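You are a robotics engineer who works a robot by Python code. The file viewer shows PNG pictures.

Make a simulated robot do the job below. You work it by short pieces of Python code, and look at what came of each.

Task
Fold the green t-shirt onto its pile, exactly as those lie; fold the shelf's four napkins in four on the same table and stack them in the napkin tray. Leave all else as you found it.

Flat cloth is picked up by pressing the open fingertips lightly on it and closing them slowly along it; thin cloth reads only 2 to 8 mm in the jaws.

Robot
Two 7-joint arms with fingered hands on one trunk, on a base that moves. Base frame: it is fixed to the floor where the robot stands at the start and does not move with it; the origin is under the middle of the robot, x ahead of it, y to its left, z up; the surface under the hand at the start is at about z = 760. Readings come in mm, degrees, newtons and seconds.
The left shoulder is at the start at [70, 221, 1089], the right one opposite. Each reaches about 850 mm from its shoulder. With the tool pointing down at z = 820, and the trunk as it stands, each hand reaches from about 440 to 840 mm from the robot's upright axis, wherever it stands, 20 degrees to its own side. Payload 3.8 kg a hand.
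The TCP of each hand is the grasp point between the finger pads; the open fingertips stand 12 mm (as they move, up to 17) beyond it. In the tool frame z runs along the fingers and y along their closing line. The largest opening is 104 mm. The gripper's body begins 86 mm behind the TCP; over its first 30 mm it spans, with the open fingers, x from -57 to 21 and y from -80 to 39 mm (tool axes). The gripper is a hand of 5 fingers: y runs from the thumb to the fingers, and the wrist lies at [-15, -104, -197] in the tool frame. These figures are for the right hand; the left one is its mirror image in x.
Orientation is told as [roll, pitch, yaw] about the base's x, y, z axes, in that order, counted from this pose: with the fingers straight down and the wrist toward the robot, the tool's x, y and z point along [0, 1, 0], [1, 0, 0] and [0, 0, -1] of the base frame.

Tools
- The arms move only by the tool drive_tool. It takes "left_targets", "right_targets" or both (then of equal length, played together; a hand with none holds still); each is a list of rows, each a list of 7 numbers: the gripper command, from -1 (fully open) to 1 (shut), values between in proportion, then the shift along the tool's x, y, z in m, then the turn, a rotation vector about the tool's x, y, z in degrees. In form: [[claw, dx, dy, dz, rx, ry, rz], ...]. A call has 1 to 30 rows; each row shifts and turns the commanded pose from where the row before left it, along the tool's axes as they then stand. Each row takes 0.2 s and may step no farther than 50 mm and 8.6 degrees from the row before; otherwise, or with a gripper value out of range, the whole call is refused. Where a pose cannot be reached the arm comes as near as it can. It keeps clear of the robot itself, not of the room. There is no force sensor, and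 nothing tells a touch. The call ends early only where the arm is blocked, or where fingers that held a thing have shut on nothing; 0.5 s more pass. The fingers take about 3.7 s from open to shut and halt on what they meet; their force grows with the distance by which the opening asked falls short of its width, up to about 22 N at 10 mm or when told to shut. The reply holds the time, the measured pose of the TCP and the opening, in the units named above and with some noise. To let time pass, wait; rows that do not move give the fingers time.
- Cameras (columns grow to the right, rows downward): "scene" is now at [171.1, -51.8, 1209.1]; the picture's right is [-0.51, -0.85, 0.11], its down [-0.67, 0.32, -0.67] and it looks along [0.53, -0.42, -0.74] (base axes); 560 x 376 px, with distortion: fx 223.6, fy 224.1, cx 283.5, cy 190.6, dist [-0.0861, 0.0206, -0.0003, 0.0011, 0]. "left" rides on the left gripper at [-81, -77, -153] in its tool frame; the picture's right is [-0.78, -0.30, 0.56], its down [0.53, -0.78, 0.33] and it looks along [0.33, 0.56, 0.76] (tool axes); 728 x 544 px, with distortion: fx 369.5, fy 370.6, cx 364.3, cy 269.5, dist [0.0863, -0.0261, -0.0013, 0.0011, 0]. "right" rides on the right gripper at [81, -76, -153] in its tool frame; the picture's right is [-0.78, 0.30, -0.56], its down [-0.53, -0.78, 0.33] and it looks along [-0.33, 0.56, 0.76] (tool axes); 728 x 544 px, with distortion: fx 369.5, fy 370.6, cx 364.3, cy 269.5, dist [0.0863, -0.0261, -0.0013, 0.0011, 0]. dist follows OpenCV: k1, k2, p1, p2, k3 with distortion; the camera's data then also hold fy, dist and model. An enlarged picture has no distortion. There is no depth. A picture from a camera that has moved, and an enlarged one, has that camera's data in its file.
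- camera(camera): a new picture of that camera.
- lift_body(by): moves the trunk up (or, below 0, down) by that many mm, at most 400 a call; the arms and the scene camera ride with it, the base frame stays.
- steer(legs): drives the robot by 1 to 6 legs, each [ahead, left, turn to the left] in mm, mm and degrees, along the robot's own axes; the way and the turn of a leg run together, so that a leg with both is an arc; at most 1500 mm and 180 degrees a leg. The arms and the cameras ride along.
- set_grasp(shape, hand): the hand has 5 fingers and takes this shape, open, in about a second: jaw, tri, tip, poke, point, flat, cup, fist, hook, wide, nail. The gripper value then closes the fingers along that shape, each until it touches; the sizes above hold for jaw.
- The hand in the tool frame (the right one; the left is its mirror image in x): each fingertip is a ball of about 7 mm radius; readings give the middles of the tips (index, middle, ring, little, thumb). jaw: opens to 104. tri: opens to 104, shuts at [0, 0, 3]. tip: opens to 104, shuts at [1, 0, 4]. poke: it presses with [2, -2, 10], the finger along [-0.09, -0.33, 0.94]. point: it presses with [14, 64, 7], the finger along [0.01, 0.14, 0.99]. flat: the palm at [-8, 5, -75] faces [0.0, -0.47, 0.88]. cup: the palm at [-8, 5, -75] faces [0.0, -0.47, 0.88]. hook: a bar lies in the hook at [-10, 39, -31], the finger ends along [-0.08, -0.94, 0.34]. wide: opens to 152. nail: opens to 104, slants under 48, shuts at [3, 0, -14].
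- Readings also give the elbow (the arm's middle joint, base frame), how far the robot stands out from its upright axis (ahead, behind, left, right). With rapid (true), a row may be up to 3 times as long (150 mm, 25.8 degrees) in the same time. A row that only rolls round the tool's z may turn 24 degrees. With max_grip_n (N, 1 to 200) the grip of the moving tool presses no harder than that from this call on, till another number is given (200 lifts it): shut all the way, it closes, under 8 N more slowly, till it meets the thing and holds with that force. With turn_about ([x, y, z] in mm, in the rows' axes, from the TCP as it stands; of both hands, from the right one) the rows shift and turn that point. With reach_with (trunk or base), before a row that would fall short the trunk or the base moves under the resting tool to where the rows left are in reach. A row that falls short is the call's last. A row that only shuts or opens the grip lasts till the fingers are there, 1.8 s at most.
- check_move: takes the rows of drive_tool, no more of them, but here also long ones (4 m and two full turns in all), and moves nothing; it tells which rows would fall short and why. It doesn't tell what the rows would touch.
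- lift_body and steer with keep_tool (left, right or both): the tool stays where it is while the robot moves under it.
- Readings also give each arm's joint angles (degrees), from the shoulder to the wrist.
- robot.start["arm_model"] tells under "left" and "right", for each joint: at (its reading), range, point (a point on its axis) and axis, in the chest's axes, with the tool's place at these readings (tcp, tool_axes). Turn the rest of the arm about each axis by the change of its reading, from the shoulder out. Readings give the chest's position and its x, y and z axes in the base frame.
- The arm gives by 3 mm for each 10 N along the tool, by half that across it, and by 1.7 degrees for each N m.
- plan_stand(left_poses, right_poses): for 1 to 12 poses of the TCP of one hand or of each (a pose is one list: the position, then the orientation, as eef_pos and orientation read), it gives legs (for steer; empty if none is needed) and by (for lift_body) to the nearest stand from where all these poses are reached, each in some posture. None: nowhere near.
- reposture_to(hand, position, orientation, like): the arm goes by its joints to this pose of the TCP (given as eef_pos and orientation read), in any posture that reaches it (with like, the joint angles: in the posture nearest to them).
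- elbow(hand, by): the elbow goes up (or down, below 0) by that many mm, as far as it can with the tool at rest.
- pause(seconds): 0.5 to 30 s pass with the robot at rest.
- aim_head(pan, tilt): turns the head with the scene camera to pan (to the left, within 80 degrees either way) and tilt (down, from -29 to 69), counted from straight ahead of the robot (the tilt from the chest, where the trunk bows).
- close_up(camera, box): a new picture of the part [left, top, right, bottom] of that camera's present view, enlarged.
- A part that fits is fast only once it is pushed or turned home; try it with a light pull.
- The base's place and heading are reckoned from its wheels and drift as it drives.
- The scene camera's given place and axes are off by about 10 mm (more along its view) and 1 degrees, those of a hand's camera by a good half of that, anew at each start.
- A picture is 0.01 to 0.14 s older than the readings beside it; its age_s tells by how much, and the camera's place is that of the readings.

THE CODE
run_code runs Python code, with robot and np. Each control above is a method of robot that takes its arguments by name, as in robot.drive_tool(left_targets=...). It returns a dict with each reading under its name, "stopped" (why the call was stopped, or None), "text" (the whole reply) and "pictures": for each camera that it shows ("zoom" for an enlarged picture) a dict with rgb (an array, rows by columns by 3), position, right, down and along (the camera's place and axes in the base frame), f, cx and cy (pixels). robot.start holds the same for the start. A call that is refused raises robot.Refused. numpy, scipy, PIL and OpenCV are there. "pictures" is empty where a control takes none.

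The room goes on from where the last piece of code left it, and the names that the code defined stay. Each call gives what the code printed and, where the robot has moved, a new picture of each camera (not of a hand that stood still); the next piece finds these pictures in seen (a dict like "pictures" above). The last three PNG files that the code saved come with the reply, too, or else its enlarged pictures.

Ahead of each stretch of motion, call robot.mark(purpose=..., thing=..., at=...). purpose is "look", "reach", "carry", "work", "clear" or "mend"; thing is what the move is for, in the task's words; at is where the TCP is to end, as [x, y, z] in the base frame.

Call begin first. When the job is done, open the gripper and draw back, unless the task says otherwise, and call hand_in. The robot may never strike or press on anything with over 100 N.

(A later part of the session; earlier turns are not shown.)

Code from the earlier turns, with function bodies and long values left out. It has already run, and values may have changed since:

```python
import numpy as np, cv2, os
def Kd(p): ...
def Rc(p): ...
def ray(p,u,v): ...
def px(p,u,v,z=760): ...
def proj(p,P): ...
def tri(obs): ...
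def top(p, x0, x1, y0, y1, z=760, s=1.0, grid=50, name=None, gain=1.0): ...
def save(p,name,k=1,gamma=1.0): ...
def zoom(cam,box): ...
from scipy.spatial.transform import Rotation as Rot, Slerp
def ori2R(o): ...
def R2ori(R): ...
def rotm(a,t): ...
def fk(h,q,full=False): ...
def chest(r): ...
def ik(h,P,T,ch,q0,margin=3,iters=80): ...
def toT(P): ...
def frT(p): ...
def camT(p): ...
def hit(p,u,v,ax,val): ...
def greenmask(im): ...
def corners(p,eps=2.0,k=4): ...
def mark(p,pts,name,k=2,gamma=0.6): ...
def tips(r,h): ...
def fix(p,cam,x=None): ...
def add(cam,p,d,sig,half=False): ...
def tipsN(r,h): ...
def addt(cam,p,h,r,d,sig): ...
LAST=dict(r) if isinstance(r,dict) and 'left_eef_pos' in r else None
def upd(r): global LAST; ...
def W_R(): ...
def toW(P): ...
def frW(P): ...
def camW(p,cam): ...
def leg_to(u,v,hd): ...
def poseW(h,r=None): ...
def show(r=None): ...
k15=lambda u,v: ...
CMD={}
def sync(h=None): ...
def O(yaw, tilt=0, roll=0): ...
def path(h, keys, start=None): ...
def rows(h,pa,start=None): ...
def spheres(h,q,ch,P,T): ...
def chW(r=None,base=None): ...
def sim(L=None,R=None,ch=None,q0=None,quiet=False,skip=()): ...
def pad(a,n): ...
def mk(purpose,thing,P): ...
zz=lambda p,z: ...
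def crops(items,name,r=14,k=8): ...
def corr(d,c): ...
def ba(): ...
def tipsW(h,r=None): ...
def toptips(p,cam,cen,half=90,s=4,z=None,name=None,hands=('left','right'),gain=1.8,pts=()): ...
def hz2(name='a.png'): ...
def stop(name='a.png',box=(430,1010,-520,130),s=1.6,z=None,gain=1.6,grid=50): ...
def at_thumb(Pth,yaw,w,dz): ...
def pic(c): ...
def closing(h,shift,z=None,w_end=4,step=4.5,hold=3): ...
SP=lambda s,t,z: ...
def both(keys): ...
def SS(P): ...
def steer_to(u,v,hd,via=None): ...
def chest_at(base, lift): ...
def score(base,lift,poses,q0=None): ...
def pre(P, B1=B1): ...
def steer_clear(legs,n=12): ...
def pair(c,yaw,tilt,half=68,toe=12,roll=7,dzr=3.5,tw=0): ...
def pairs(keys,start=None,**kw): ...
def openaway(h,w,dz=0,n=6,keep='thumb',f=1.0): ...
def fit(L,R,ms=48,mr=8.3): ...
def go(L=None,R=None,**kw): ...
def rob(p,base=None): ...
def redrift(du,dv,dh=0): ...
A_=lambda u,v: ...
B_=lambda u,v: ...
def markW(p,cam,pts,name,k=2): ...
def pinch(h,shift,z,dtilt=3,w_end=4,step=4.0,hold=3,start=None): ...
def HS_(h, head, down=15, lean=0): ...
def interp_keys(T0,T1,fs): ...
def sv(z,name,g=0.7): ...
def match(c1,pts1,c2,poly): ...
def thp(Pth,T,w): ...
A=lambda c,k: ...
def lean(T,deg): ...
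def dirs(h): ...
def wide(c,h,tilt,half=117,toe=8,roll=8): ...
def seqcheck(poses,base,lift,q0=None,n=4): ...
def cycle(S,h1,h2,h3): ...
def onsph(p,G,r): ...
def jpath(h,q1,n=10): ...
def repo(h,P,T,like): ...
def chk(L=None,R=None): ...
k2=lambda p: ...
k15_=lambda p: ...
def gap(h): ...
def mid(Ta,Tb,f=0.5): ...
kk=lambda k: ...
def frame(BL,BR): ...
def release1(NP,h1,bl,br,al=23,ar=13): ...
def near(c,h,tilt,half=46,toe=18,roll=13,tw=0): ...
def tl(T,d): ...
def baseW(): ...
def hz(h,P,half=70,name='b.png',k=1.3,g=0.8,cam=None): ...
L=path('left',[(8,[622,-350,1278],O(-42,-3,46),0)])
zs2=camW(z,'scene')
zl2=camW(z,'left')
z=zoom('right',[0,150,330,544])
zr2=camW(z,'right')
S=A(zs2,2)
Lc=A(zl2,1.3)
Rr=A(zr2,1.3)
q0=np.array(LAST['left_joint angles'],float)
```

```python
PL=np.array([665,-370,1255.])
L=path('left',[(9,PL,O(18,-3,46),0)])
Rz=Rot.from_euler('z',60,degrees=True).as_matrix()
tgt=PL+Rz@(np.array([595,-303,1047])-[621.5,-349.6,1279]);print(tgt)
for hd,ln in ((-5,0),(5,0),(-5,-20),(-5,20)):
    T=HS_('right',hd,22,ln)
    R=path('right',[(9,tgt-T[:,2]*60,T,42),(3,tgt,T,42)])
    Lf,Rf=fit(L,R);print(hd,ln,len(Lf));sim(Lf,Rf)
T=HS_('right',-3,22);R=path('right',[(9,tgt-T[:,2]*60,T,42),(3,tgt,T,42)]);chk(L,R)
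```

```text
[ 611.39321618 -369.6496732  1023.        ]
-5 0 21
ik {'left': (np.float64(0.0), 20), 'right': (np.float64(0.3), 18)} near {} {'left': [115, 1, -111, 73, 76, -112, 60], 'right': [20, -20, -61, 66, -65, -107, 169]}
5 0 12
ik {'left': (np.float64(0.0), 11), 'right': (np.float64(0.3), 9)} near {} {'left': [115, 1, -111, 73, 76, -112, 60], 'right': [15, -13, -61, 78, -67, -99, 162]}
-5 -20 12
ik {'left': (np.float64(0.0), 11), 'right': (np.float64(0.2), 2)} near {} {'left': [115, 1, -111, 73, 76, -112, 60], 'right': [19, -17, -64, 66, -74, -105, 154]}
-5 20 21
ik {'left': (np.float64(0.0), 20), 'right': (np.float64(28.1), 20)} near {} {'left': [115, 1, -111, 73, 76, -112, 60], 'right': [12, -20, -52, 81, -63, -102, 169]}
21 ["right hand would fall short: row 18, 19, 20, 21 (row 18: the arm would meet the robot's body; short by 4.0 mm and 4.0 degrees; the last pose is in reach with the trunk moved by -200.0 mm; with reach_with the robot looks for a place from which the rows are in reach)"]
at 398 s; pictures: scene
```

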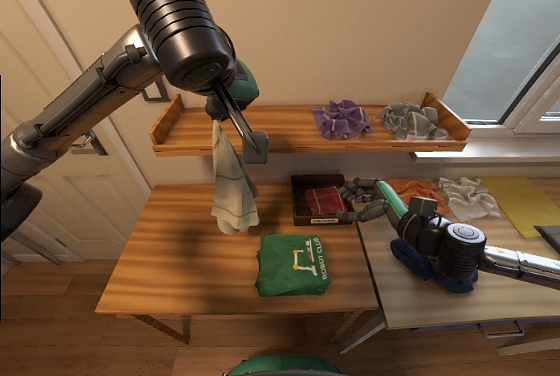

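```python
import io,contextlib
def tryg(PL,yl,hd,down=28,ln=-12,rl=46,tlz=-3,verbose=True):
    PL=np.array(PL,float);L=path('left',[(9,PL,O(yl,tlz,rl),0)])
    Rz=Rot.from_euler('z',yl+42,degrees=True).as_matrix();tgt=PL+Rz@(np.array([595,-303,1047])-[621.5,-349.6,1279])
    T=HS_('right',hd,down,ln);R=path('right',[(9,tgt-T[:,2]*60,T,42),(3,tgt,T,42)])
    Lf,Rf=fit(L,R);q,err,w=sim(Lf,Rf,quiet=True)
    t=robot.check_move(left_targets=rows('left',Lf),right_targets=rows('right',Rf))['text']
    print(PL,yl,hd,len(Lf),q['left'].round(),q['right'].round(),[round(e[0]) for e in err.values()],w['arms'][0],[x[:110] for x in t.split('\n') if 'fingertips at' not in x][0])
    return L,R
for PL,yl,hd in (([660,-300,1280],35,15),([660,-350,1280],28,8),([660,-420,1280],18,-2),([660,-480,1280],8,-12),([660,-540,1280],0,-20)):
    tryg(PL,yl,hd)
```

```text
[ 660. -300. 1280.] 35 15 21 [ 124.    3. -125.   69.   91. -112.   64.] [ 20. -12. -68.  81. -61. -96. 145.] [0, 0] 74 every row is in reach
[ 660. -350. 1280.] 28 8 12 [ 122.   -2. -120.   67.   89. -112.   62.] [  19.   -9.  -66.   85.  -63. -101.  145.] [0, 2] 74 every row is in reach
[ 660. -420. 1280.] 18 -2 12 [ 118.  -10. -113.   61.   82. -112.   56.] [  15.   -7.  -61.   89.  -68. -105.  145.] [0, 5] 72 every row is in reach
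[ 660. -480. 1280.] 8 -12 21 [ 113.  -16. -104.   55.   70. -112.   49.] [  10.   -9.  -52.   90.  -75. -106.  144.] [0, 8] 67 every row is in reach
[ 660. -540. 1280.] 0 -20 21 [ 106.  -20.  -91.   54.   54. -112.   43.] [   8.   -9.  -45.   92.  -79. -106.  144.] [13, 9] 63 left hand would fall short: row 18 (row 18: joint 2, 6 at its end (1 is at the shoulder); short by 5.0 mm and
at 398 s; pictures: scene
```

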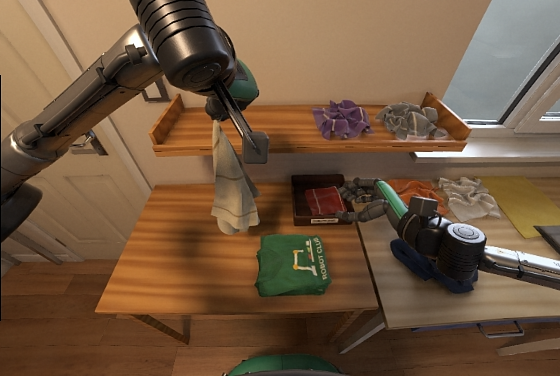

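```python
PL=np.array([655,-350,1280.]);L=path('left',[(11,PL,O(28,-3,46),0)])
Rz=Rot.from_euler('z',70,degrees=True).as_matrix();tgt=PL+Rz@(np.array([595,-303,1047])-[621.5,-349.6,1279]);print(tgt)
T=HS_('right',10,28,-12);Ps=tgt-T[:,2]*72
R=path('right',[(5,[535,-490,1095],mid(CMD['right'][1],T,0.5),42),(6,Ps,T,42)])
Lf,Rf=fit(L,R);sim(Lf,Rf)
t=robot.check_move(left_targets=rows('left',Lf),right_targets=rows('right',Rf))['text'];print([x for x in t.split('\n') if 'fingertips at' not in x])
if 'every row is in reach' in t:
    mk('reach','beige napkin',tgt);go(L,R);upd(robot.pause(seconds=2.5))
    print(gap('left'),LAST['left_joint angles'],LAST['right_joint angles'])
```

```text
[ 602.14679007 -358.96371577 1048.        ]
ik {'left': (np.float64(0.1), 1), 'right': (np.float64(17.5), 2)} near {} {'left': [123, -1, -120, 68, 89, -112, 63], 'right': [14, -4, -73, 101, -67, -109, 138]}
['right hand would fall short: row 2, 3, 4 (row 2: joint 4 at its end (1 is at the shoulder); short by 10.0 mm and 2.0 degrees; another posture of the arm reaches the last pose; with reach_with the robot looks for a place from which the rows are in reach)']
at 398 s; pictures: scene
```

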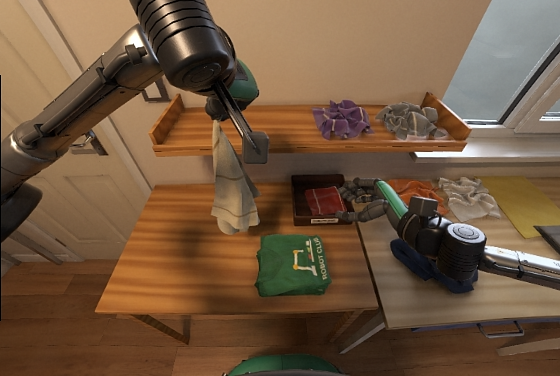

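```python
def okmove(L,R):
    Lf,Rf=fit(L,R);kw={}
    if Lf: kw['left_targets']=rows('left',Lf)[:30]
    if Rf: kw['right_targets']=rows('right',Rf)[:30]
    sim(Lf,Rf);t=robot.check_move(**kw)['text'];print(len(Lf or Rf),[x for x in t.split('\n') if 'fingertips at' not in x]);return 'every row is in reach' in t
R=path('right',[(5,[565,-485,1080],mid(CMD['right'][1],T,0.5),42),(6,Ps,T,42)])
if okmove(L,R):
    mk('reach','beige napkin',tgt);go(L,R);upd(robot.pause(seconds=2.5))
    print(gap('left'),LAST['left_joint angles'],LAST['right_joint angles'])
```

```text
ik {'left': (np.float64(0.1), 1), 'right': (np.float64(0.1), 0)} near {} {'left': [123, -1, -120, 68, 89, -112, 63], 'right': [13, -5, -72, 101, -68, -108, 138]}
11 ['every row is in reach']
left at [ 655.1 -349.6 1280.7] off [0.1 0.4 0.7] 0.3 w 7.2
right at [ 540.4 -369.7 1082.5] off [0.9 0.3 0.7] 0.3 w 41.8
[11.8 13.6] [119.7, 0.3, -115.5, 68.5, 84.5, -115.2, 62.4] [15.0, -4.3, -73.2, 101.3, -66.4, -109.4, 138.3]
at 403 s; pictures: scene, right, left
```

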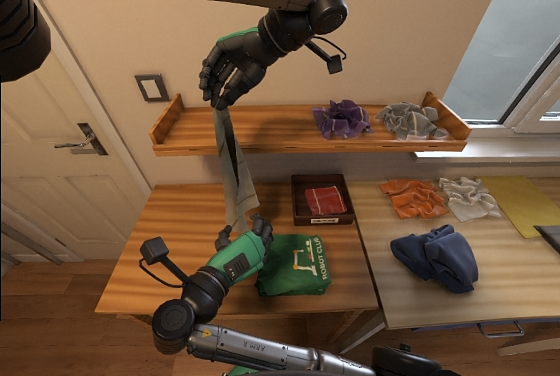

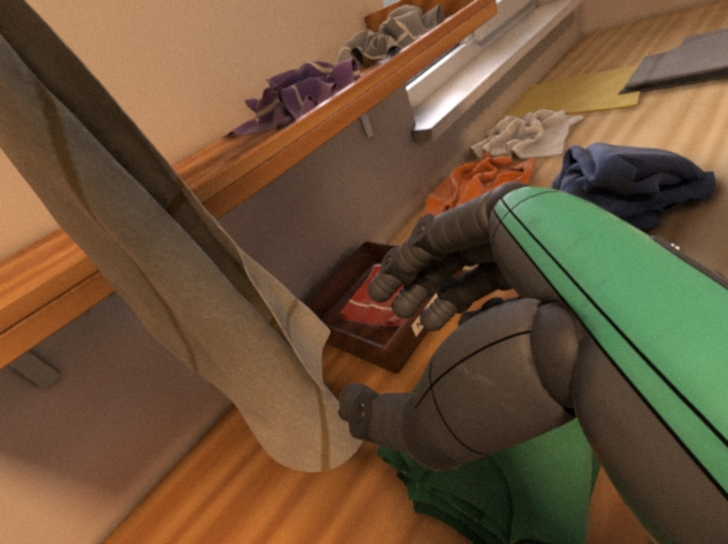

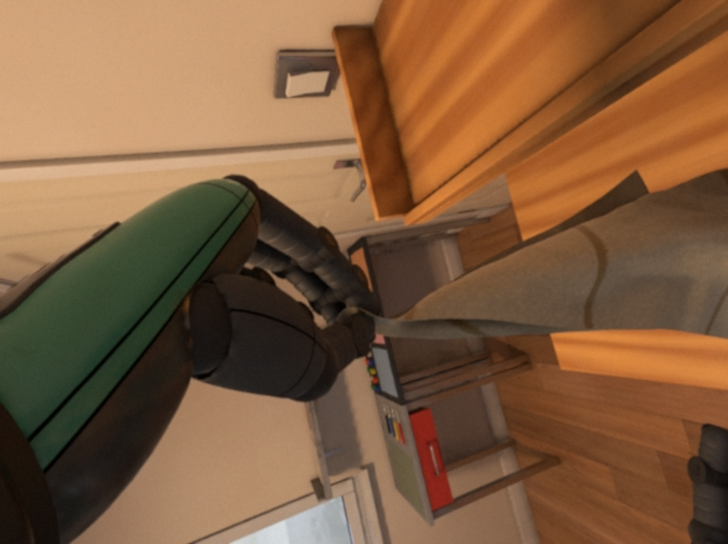

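```python
z=zoom('scene',[195,175,285,255]);save(z,'a.png',2,0.75);zs2=camW(z,'scene')
z=zoom('right',[170,200,440,480]);save(z,'c.png',1.4,0.7);zr2=camW(z,'right')
z=zoom('left',[500,150,728,420]);save(z,'b.png',1.2,0.7);zl2=camW(z,'left')
Rz=Rot.from_euler('z',70,degrees=True).as_matrix()
pts=[PL+Rz@(np.array(p)-[621.5,-349.6,1279]) for p in ([600.3,-288.1,1038.9],[595.6,-302.7,1076.],[570.8,-349.2,1023.7])]
print(np.round(pts));print((proj(zs2,pts)*2).round(),(proj(zr2,pts)*1.4).round());print((proj(zs2,tipsW('right')[[0,1,4]])*2).round(),(proj(zr2,tipsW('right')[[0,1,4]])*1.4).round())
```

```text
[[ 590. -349. 1040.]
 [ 602. -358. 1077.]
 [ 637. -398. 1025.]]
[[526. 385.]
 [547. 254.]
 [730. 275.]] [[543. 533.]
 [457. 373.]
 [572. 363.]]
[[673. 373.]
 [700. 437.]
 [445. 489.]] [[703. 251.]
 [774. 295.]
 [639. 563.]]
at 404 s; pictures: a.png, c.png, b.png
```

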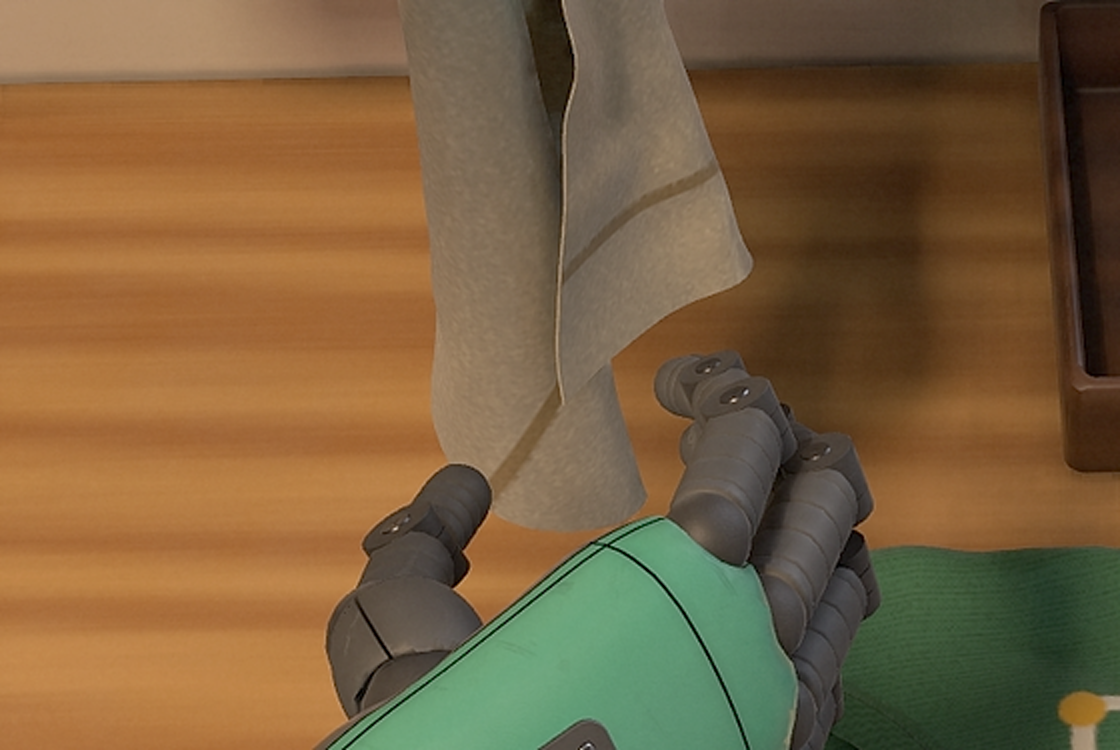

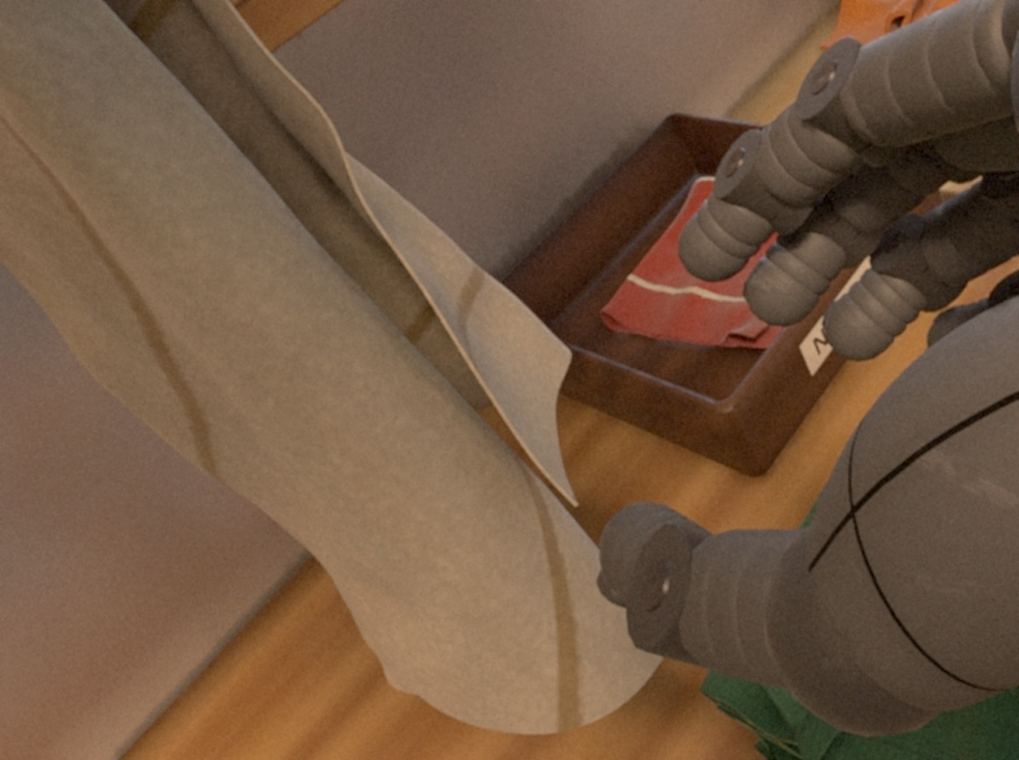

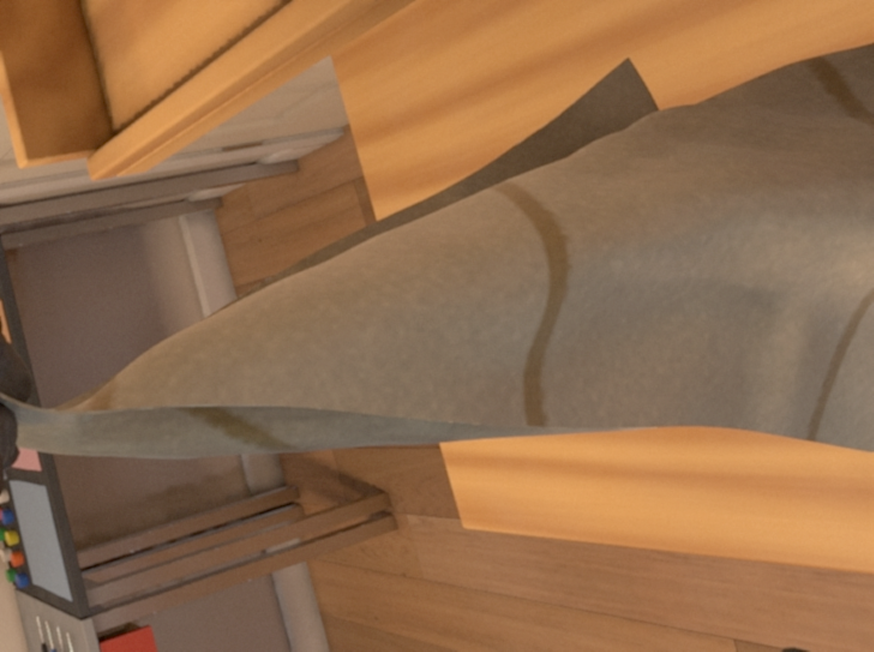

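```python
S=A(zs2,2);Rr=A(zr2,1.4);Lc=A(zl2,1.2)
tp=tipsW('right');Pr,Tr_=poseW('right')
ti=tri([S(682,385),Rr(713,245)]);tt=tri([S(460,492),Rr(638,545)]);print(ti,tp[0].round(1),tt,tp[4].round(1))
for k,(s,r) in {'FR':((563,404),(576,505)),'s3':((563,282),(463,352)),'hem':((752,268),(571,355))}.items():
    a=tri([S(*s),Rr(*r)]);b=tri([S(s[0]-12,s[1]-7),Rr(r[0]-5,r[1]+11)]);print(k,a,b,'tool',(Tr_.T@(b[0]-Pr)).round(1))
print('s3 3cam',tri([S(551,275),Rr(458,363),Lc(812,440)]))
match(zs2,[kk(2)((p[0]-12,p[1]-7)) for p in [(590,380),(612,358),(660,318)]],zr2,[kk(1.4)((p[0]-5,p[1]+11)) for p in [(576,505),(563,465),(556,420),(560,390),(571,355)]])
```

```text
(array([ 551.3, -395.3, 1091.1]), [0.9, 0.9]) [ 553.6 -393.5 1091. ] (array([ 536.1, -344.8, 1074.9]), [1.3, 1.3]) [ 535.  -342.1 1075.5]
FR (array([ 585.9, -357.9, 1039.5]), [1.5, 1.5]) (array([ 586.8, -355.2, 1039.5]), [0.2, 0.2]) tool [-13.6  -9.4  62.8]
s3 (array([ 593.4, -361.6, 1081.9]), [3.9, 3.9]) (array([ 594.9, -359.1, 1081.1]), [2.7, 2.7]) tool [24.6  4.  49.7]
hem (array([ 644.9, -402.5, 1019.5]), [0.7, 0.7]) (array([ 647.3, -399.5, 1017.9]), [0.7, 0.7]) tool [-19.5  44.6 118.9]
s3 3cam (array([ 603.2, -360.3, 1073.2]), [4.0, 3.8, 2.0])
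(288.75, 186.25) -> [403. 354.] (array([ 598. , -360.3, 1034.1]), [0.0, 0.0])
(299.75, 175.25) -> [398. 337.] (array([ 606.1, -365.1, 1032.7]), [0.0, 0.0])
(323.75, 155.25) -> [394. 305.] (array([ 622.1, -376.3, 1028.9]), [0.0, 0.0])
at 404 s; pictures: none, as the robot has not moved
```

```python
tgt=np.array([602,-362,1048.5]);T=HS_('right',6,28,-12);Pg=tgt-T[:,2]*3+T[:,0]*1.0
R=path('right',[(4,Pg-T[:,2]*18,T,38),(2,Pg,T,36)])
if okmove(None,R):
    go(None,R)
    zs2=hz('scene',tgt,40,'a.png',k=2,g=0.7);zr2=hz('right',tgt,110,'b.png',k=1.4,g=0.7)
```

```text
ik {'left': (0, 0), 'right': (np.float64(0.3), 3)} near {} {'left': [120, 0, -116, 68, 84, -115, 62], 'right': [19, -10, -67, 85, -63, -104, 146]}
6 ['every row is in reach']
right at [ 600.6 -361.8 1051.7] off [0.8 0.2 0.9] 0.2 w 35.8
at 406 s; pictures: scene, right, a.png, b.png
```

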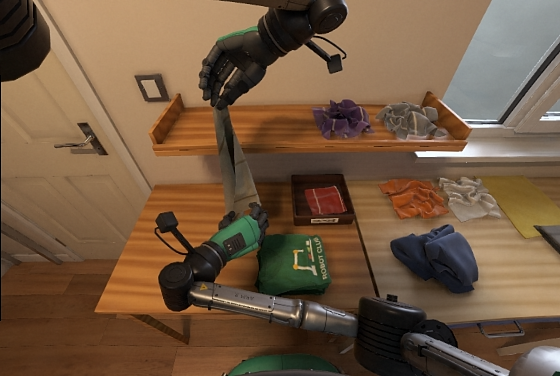

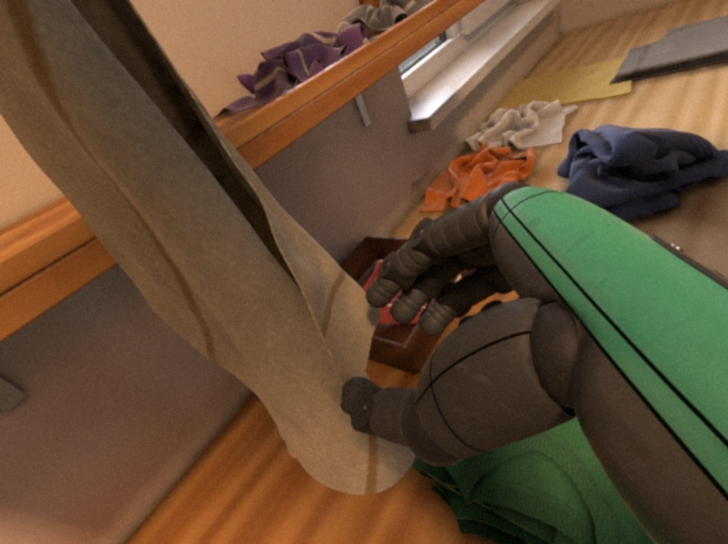

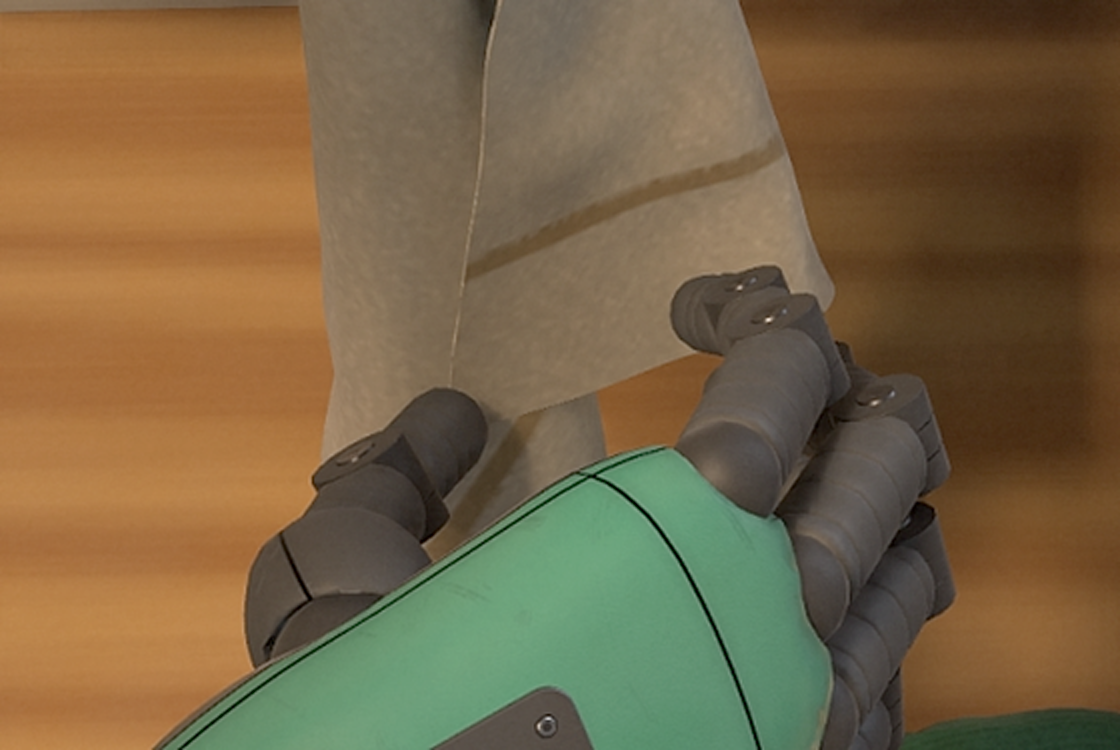

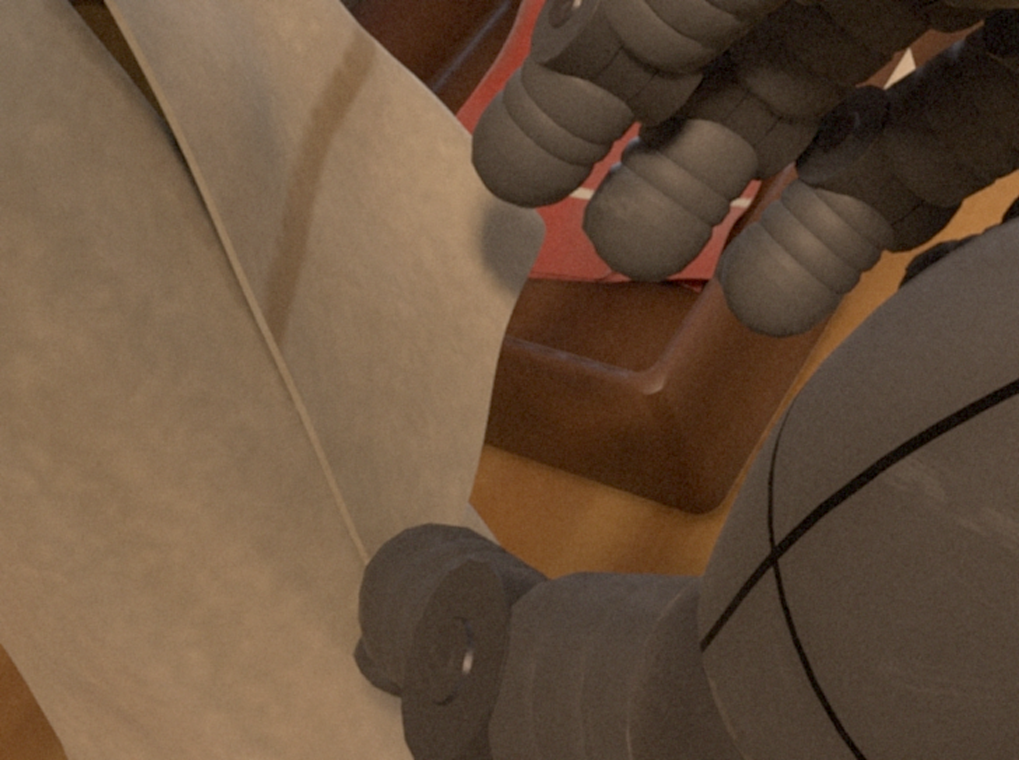

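```python
S=A(zs2,2);Rr=A(zr2,1.4);Pr,Tr_=poseW('right');tp=tipsW('right')
print((proj(zs2,tp[[0,4]])*2).round(),(proj(zr2,tp[[0,4]])*1.4).round())
for k,(s,r) in {'s3':((466,277),(274,345)),'FR extrap':((445,440),(425,690)),'hem':((833,300),(545,230))}.items():
    b=tri([S(s[0]-13,s[1]-8),Rr(r[0]-6,r[1]+13)]);print(k,b,'tool',(Tr_.T@(b[0]-Pr)).round(1))
zs3=hz('scene',tgt,40,'a.png',k=2,g=0.7);zr3=hz('right',tgt,110,'b.png',k=1.4,g=0.7)
z=zoom('left',[560,150,728,520]);save(z,'c.png',1.2,0.7);zl3=camW(z,'left')
```

```text
[[693. 285.]
 [425. 413.]] [[505. 148.]
 [423. 616.]]
s3 (array([ 609.3, -344.8, 1070.1]), [0.4, 0.4]) tool [ 24.  -11.3   0.5]
FR extrap (array([ 605. , -335.2, 1030. ]), [0.5, 0.5]) tool [-10.1 -28.8  16.4]
hem (array([ 639.1, -401.8, 1021.6]), [2.5, 2.5]) tool [-19.4  40.5  44.3]
at 406 s; pictures: a.png, b.png, c.png
```

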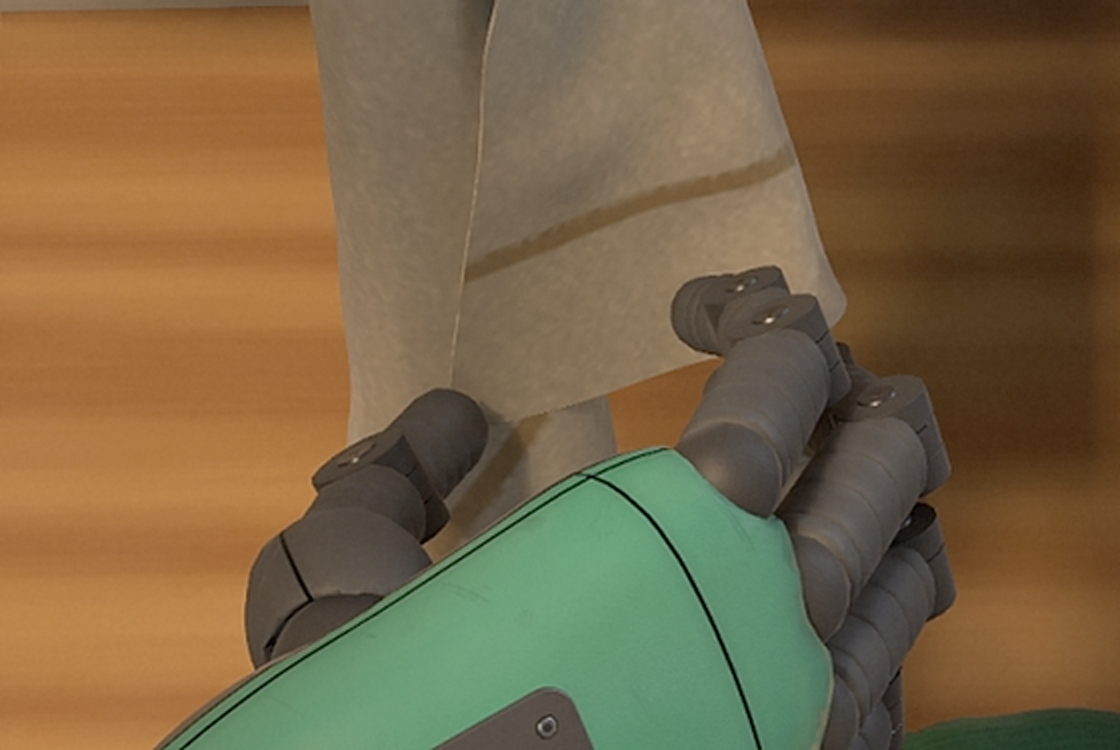

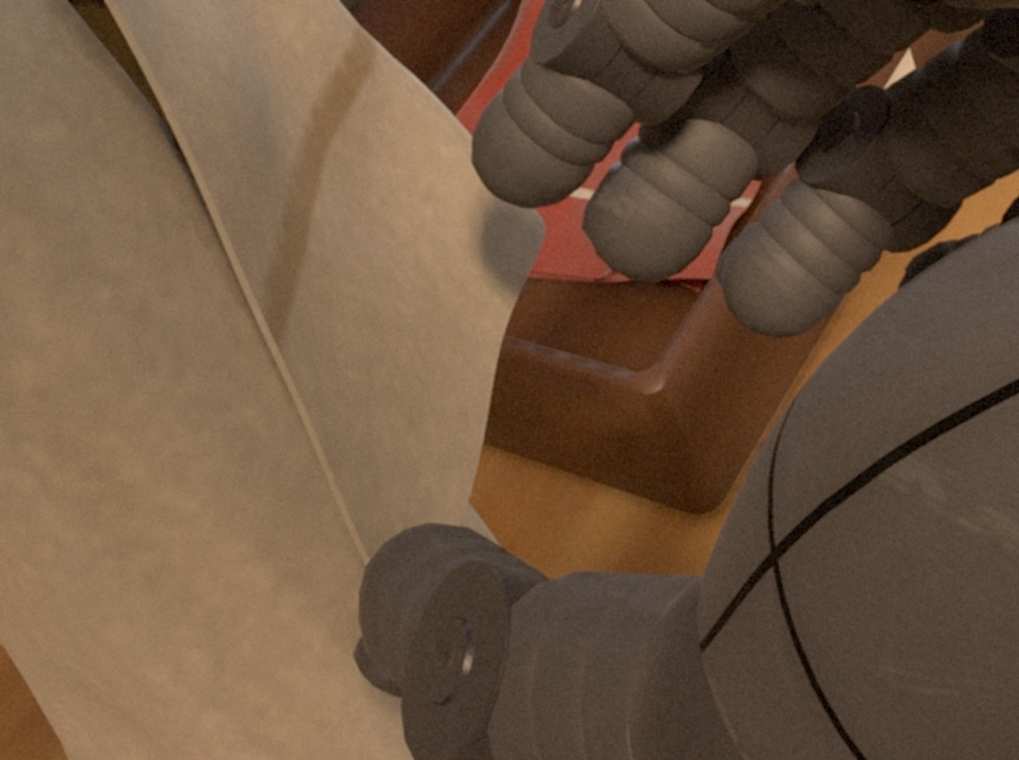

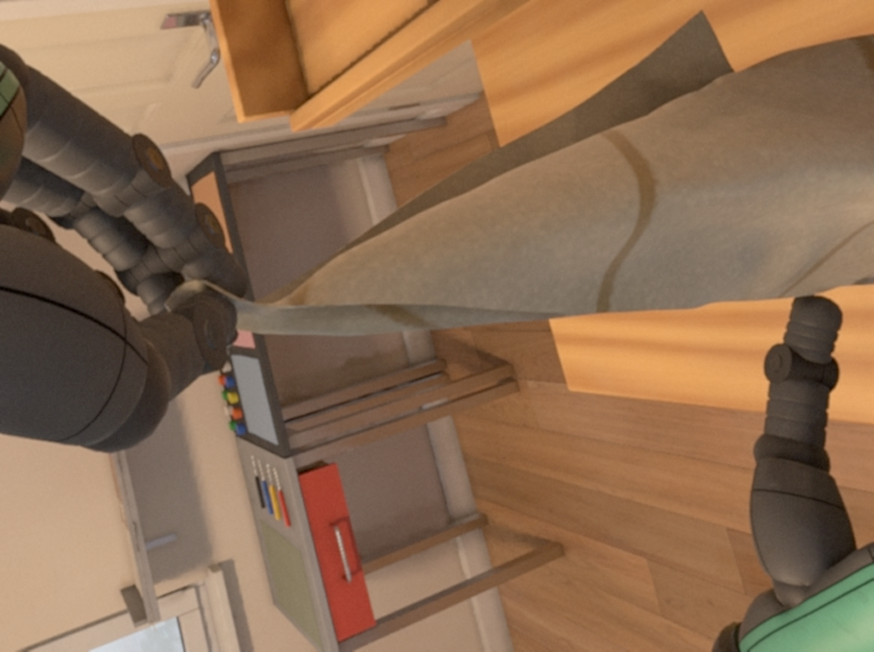

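```python
T=HS_('right',0,28,-12);P0=CMD['right'][0]
R=path('right',[(2,P0+[-22,1,6],None,40),(2,P0+[-32,14,8],T,44)])
if okmove(None,R):
    mk('mend','beige napkin',R[-1][0]);go(None,R);upd(robot.pause(seconds=3))
```

```text
ik {'left': (0, 0), 'right': (np.float64(0.2), 1)} near {} {'left': [120, 0, -116, 68, 84, -115, 62], 'right': [18, -16, -69, 81, -67, -112, 147]}
4 ["right hand would fall short: row 4 (row 4: the arm would meet the robot's body; short by 9.0 mm and 3.0 degrees; no clear posture reaches the last pose from here; it does with the base 0.0 mm ahead and 100.0 to the left; it does with the tool turned by [8.0, 1.0, 13.0] degrees about the base axes; with reach_with the robot looks for a place from which the rows are in reach)"]
at 406 s; pictures: scene
```

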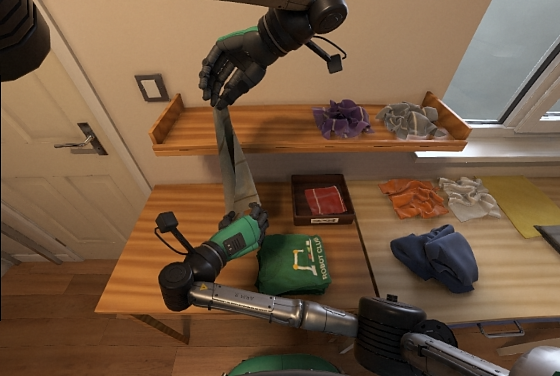

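```python
zs2=hz('scene',tgt,40,'a.png',k=2,g=0.7);zr2=hz('right',[590,-345,1050],110,'b.png',k=1.4,g=0.7)
tp=tipsW('right');print((proj(zs2,tp[[0,4]])*2).round(),(proj(zr2,tp[[0,4]])*1.4).round())
```

```text
[[693. 285.]
 [425. 413.]] [[505. -10.]
 [423. 458.]]
at 406 s; pictures: a.png, b.png
```

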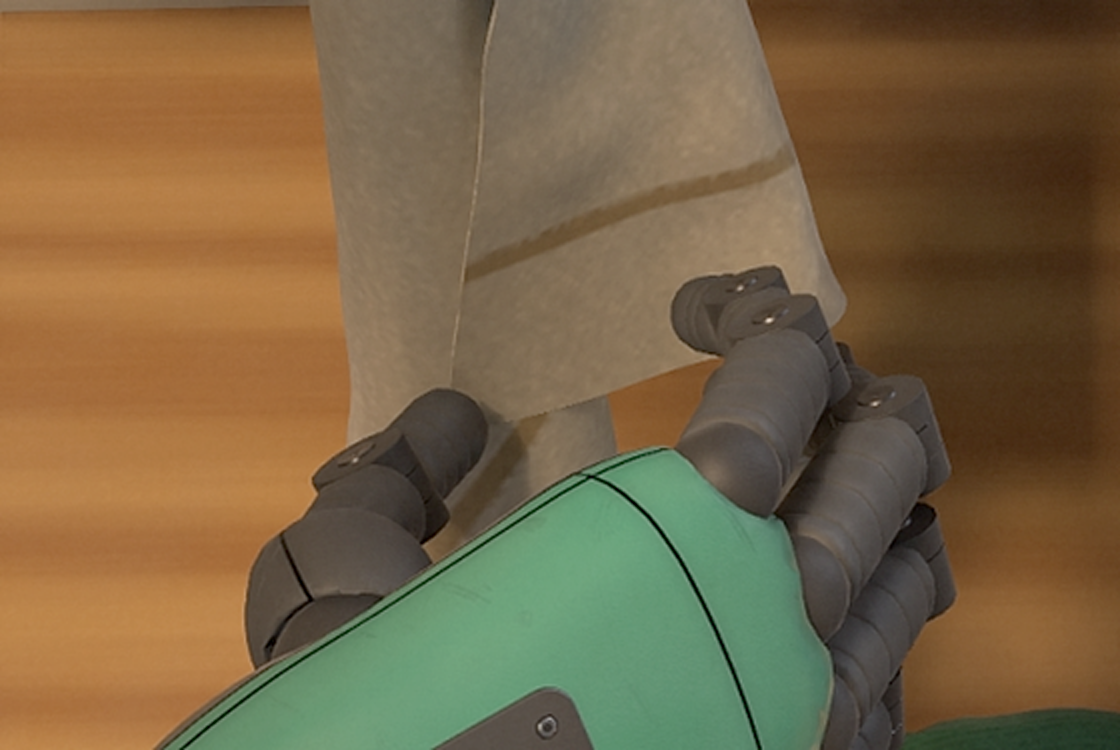

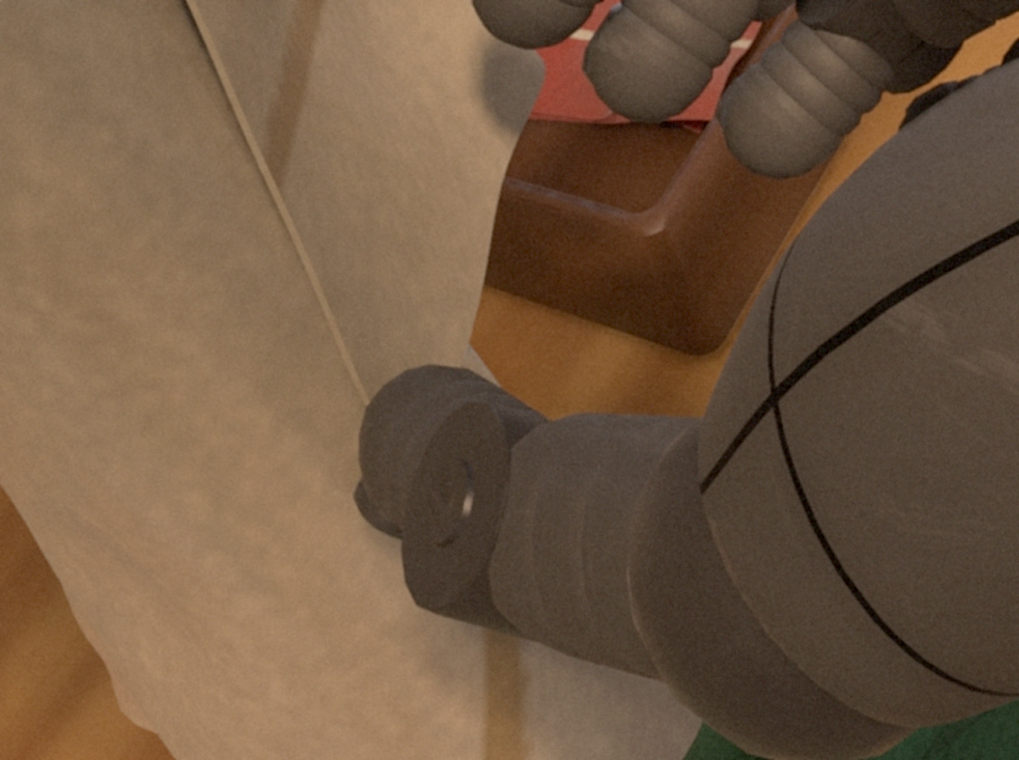

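```python
P0=CMD['left'][0]
L=path('left',[(3,P0+[13,-6,2],O(30,-3,45),0),(3,P0+[19,-22,5],O(32,-3,44),0)])
R=path('right',[(3,CMD['right'][0]+[-6,0,2],None,46)])
if okmove(L,R):
    mk('mend','beige napkin',L[-1][0]);go(L,R);upd(robot.pause(seconds=3))
```

```text
ik {'left': (np.float64(0.2), 3), 'right': (np.float64(0.1), 0)} near {} {'left': [120, -9, -123, 53, 93, -112, 59], 'right': [28, -7, -76, 86, -52, -112, 150]}
6 ['every row is in reach']
left at [ 673.7 -372.  1286.5] off [-0.3  0.   1.5] 0.3 w 7.2
right at [ 594.3 -362.6 1053.5] off [ 0.5 -0.5  0.7] 0.1 w 45.0
at 411 s; pictures: scene, right, left
```

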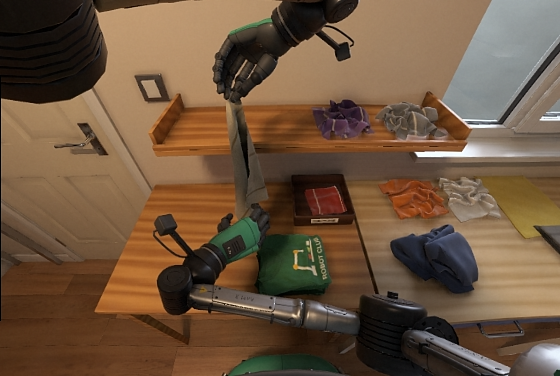

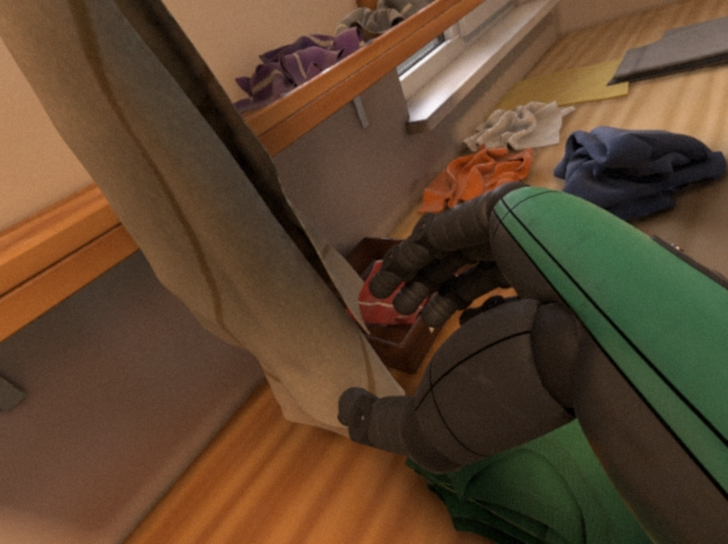

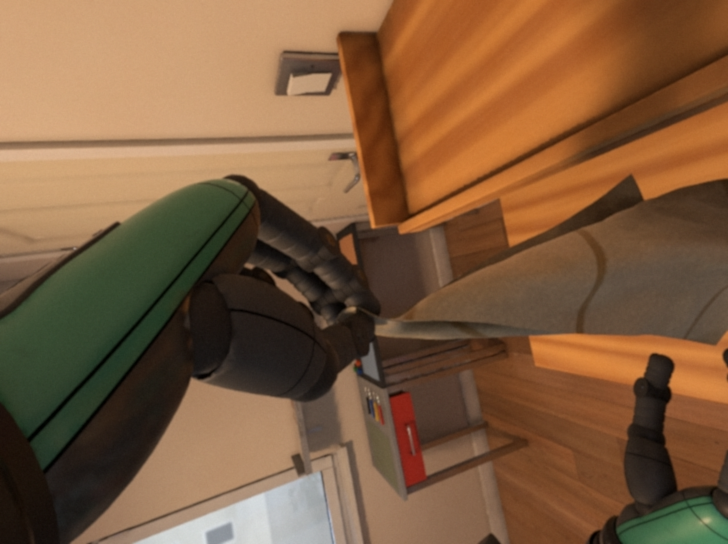

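```python
zs2=hz('scene',[605,-370,1055],36,'a.png',k=2,g=0.7);zr2=hz('right',[605,-370,1050],110,'b.png',k=1.4,g=0.7)
z=zoom('left',[600,250,728,420]);save(z,'c.png',1.2,0.7);zl2=camW(z,'left')
tp=tipsW('right');print((proj(zs2,tp[[0,4]])*2).round(),(proj(zr2,tp[[0,4]])*1.4).round(),(proj(zl2,tp[[0,4]])*1.2).round())
```

```text
[[687. 338.]
 [318. 487.]] [[556. 188.]
 [419. 741.]] [[825. 437.]
 [550. 455.]]
at 412 s; pictures: a.png, b.png, c.png
```

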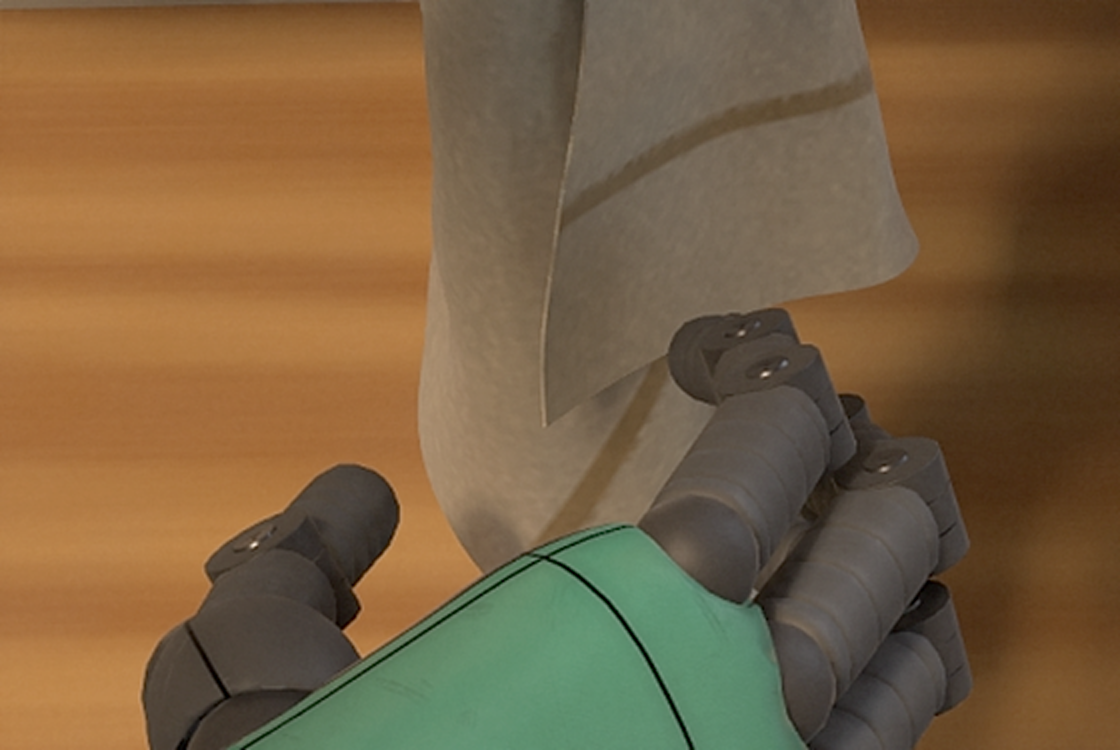

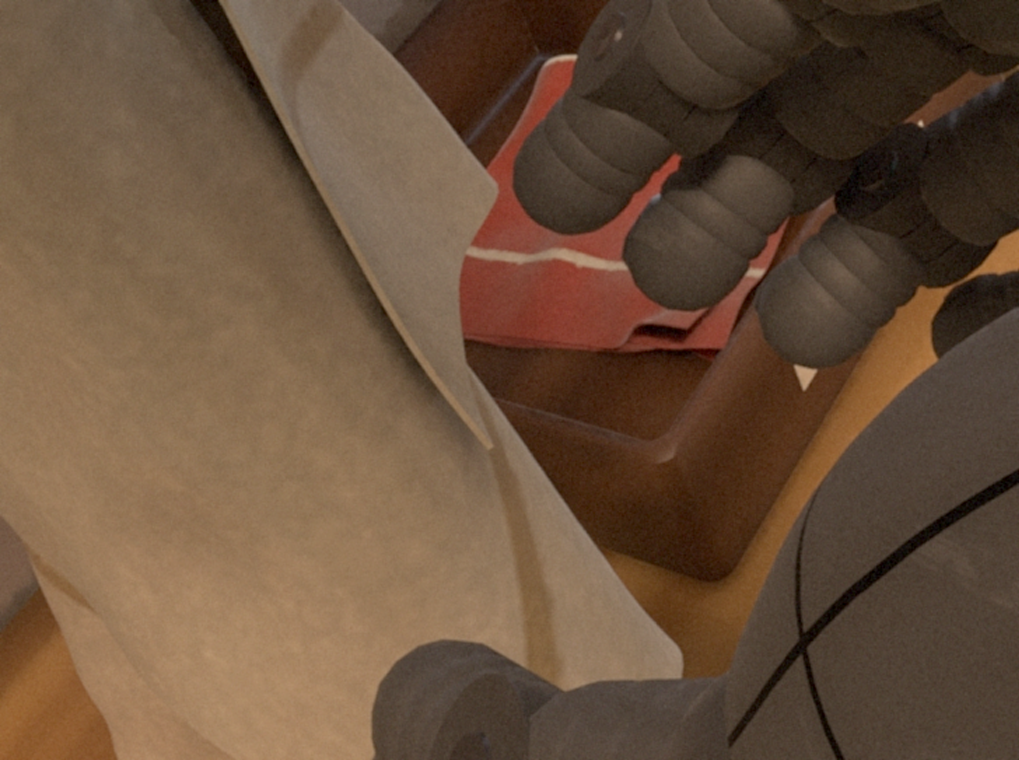

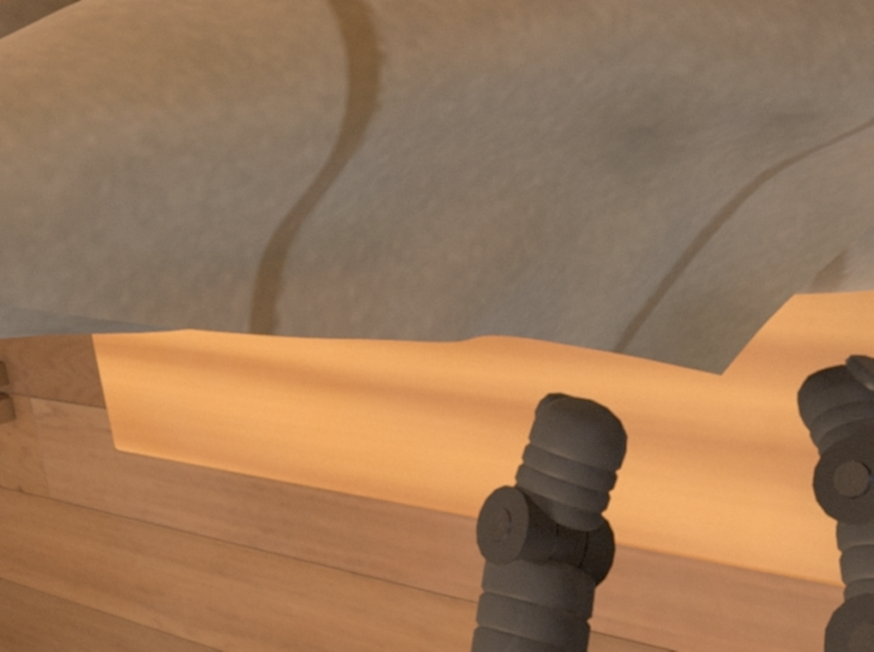

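```python
S=A(zs2,2);Rr=A(zr2,1.4);Lc=A(zl2,1.2);Pr,Tr_=poseW('right')
for k,(s,r,l) in {'FR':((546,427),(491,448),(722,374)),'s3':((560,222),(288,85),(620,350))}.items():
    b=tri([S(s[0]-25,s[1]-21),Rr(r[0]-14,r[1]+14),Lc(l[0]-22,l[1]+20)]);print(k,b,'tool',(Tr_.T@(b[0]-Pr)).round(1),tri([S(*s),Rr(*r),Lc(*l)]))
match(zs2,[kk(2)((p[0]-25,p[1]-21)) for p in [(590,397),(640,368),(665,355)]],zr2,[kk(1.4)((p[0]-14,p[1]+14)) for p in [(491,448),(475,400),(463,350),(460,290),(470,245),(497,192)]])
```

```text
FR (array([ 606.7, -361.6, 1046. ]), [0.4, 0.5, 0.3]) tool [-0.8  0.4 14.4] (array([ 608.5, -364.6, 1041.8]), [2.2, 1.8, 1.7])
s3 (array([ 618.8, -369.7, 1085.1]), [4.2, 3.6, 2.2]) tool [36.2 17.8  6. ] (array([ 620.5, -372.8, 1082.1]), [6.3, 5.3, 3.2])
(282.25, 187.75) -> [330. 297.] (array([ 612.9, -367.4, 1045.5]), [0.0, 0.0])
(307.25, 173.25) -> [322. 267.] (array([ 621. , -374.3, 1042.5]), [0.0, 0.0])
(319.75, 166.75) -> [320. 255.] (array([ 625.1, -377.8, 1040.6]), [0.0, 0.0])
at 412 s; pictures: none, as the robot has not moved
```

```python
tgt=np.array([620,-372,1055]);T=CMD['right'][1];Pg=tgt-T[:,2]*2+T[:,0]*0.5
R=path('right',[(3,Pg-T[:,1]*3,T,42)])
R+=path('right',[(8,Pg+T[:,2]*2,T,4)],start=R[-1]);R+=[[R[-1][0],T,0.]]*3
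if okmove(None,R):
    mk('reach','beige napkin',Pg);go(None,R,max_grip_n=15);print(gap('right'))
    zs2=hz('scene',tgt,36,'a.png',k=2,g=0.7);zr2=hz('right',tgt,110,'b.png',k=1.4,g=0.7)
    z=zoom('left',[600,250,728,420]);save(z,'c.png',1.2,0.7);zl2=camW(z,'left')
```

```text
ik {'left': (0, 0), 'right': (np.float64(0.1), 1)} near {} {'left': [118, -8, -117, 54, 86, -115, 60], 'right': [31, -5, -74, 85, -49, -110, 150]}
14 ['every row is in reach']
right at [ 620.8 -372.6 1056.5] off [ 0.5 -0.8  1.1] 0.1 w 8.0
[16.2 18.7]
at 417 s; pictures: scene, right, a.png, b.png, c.png
```

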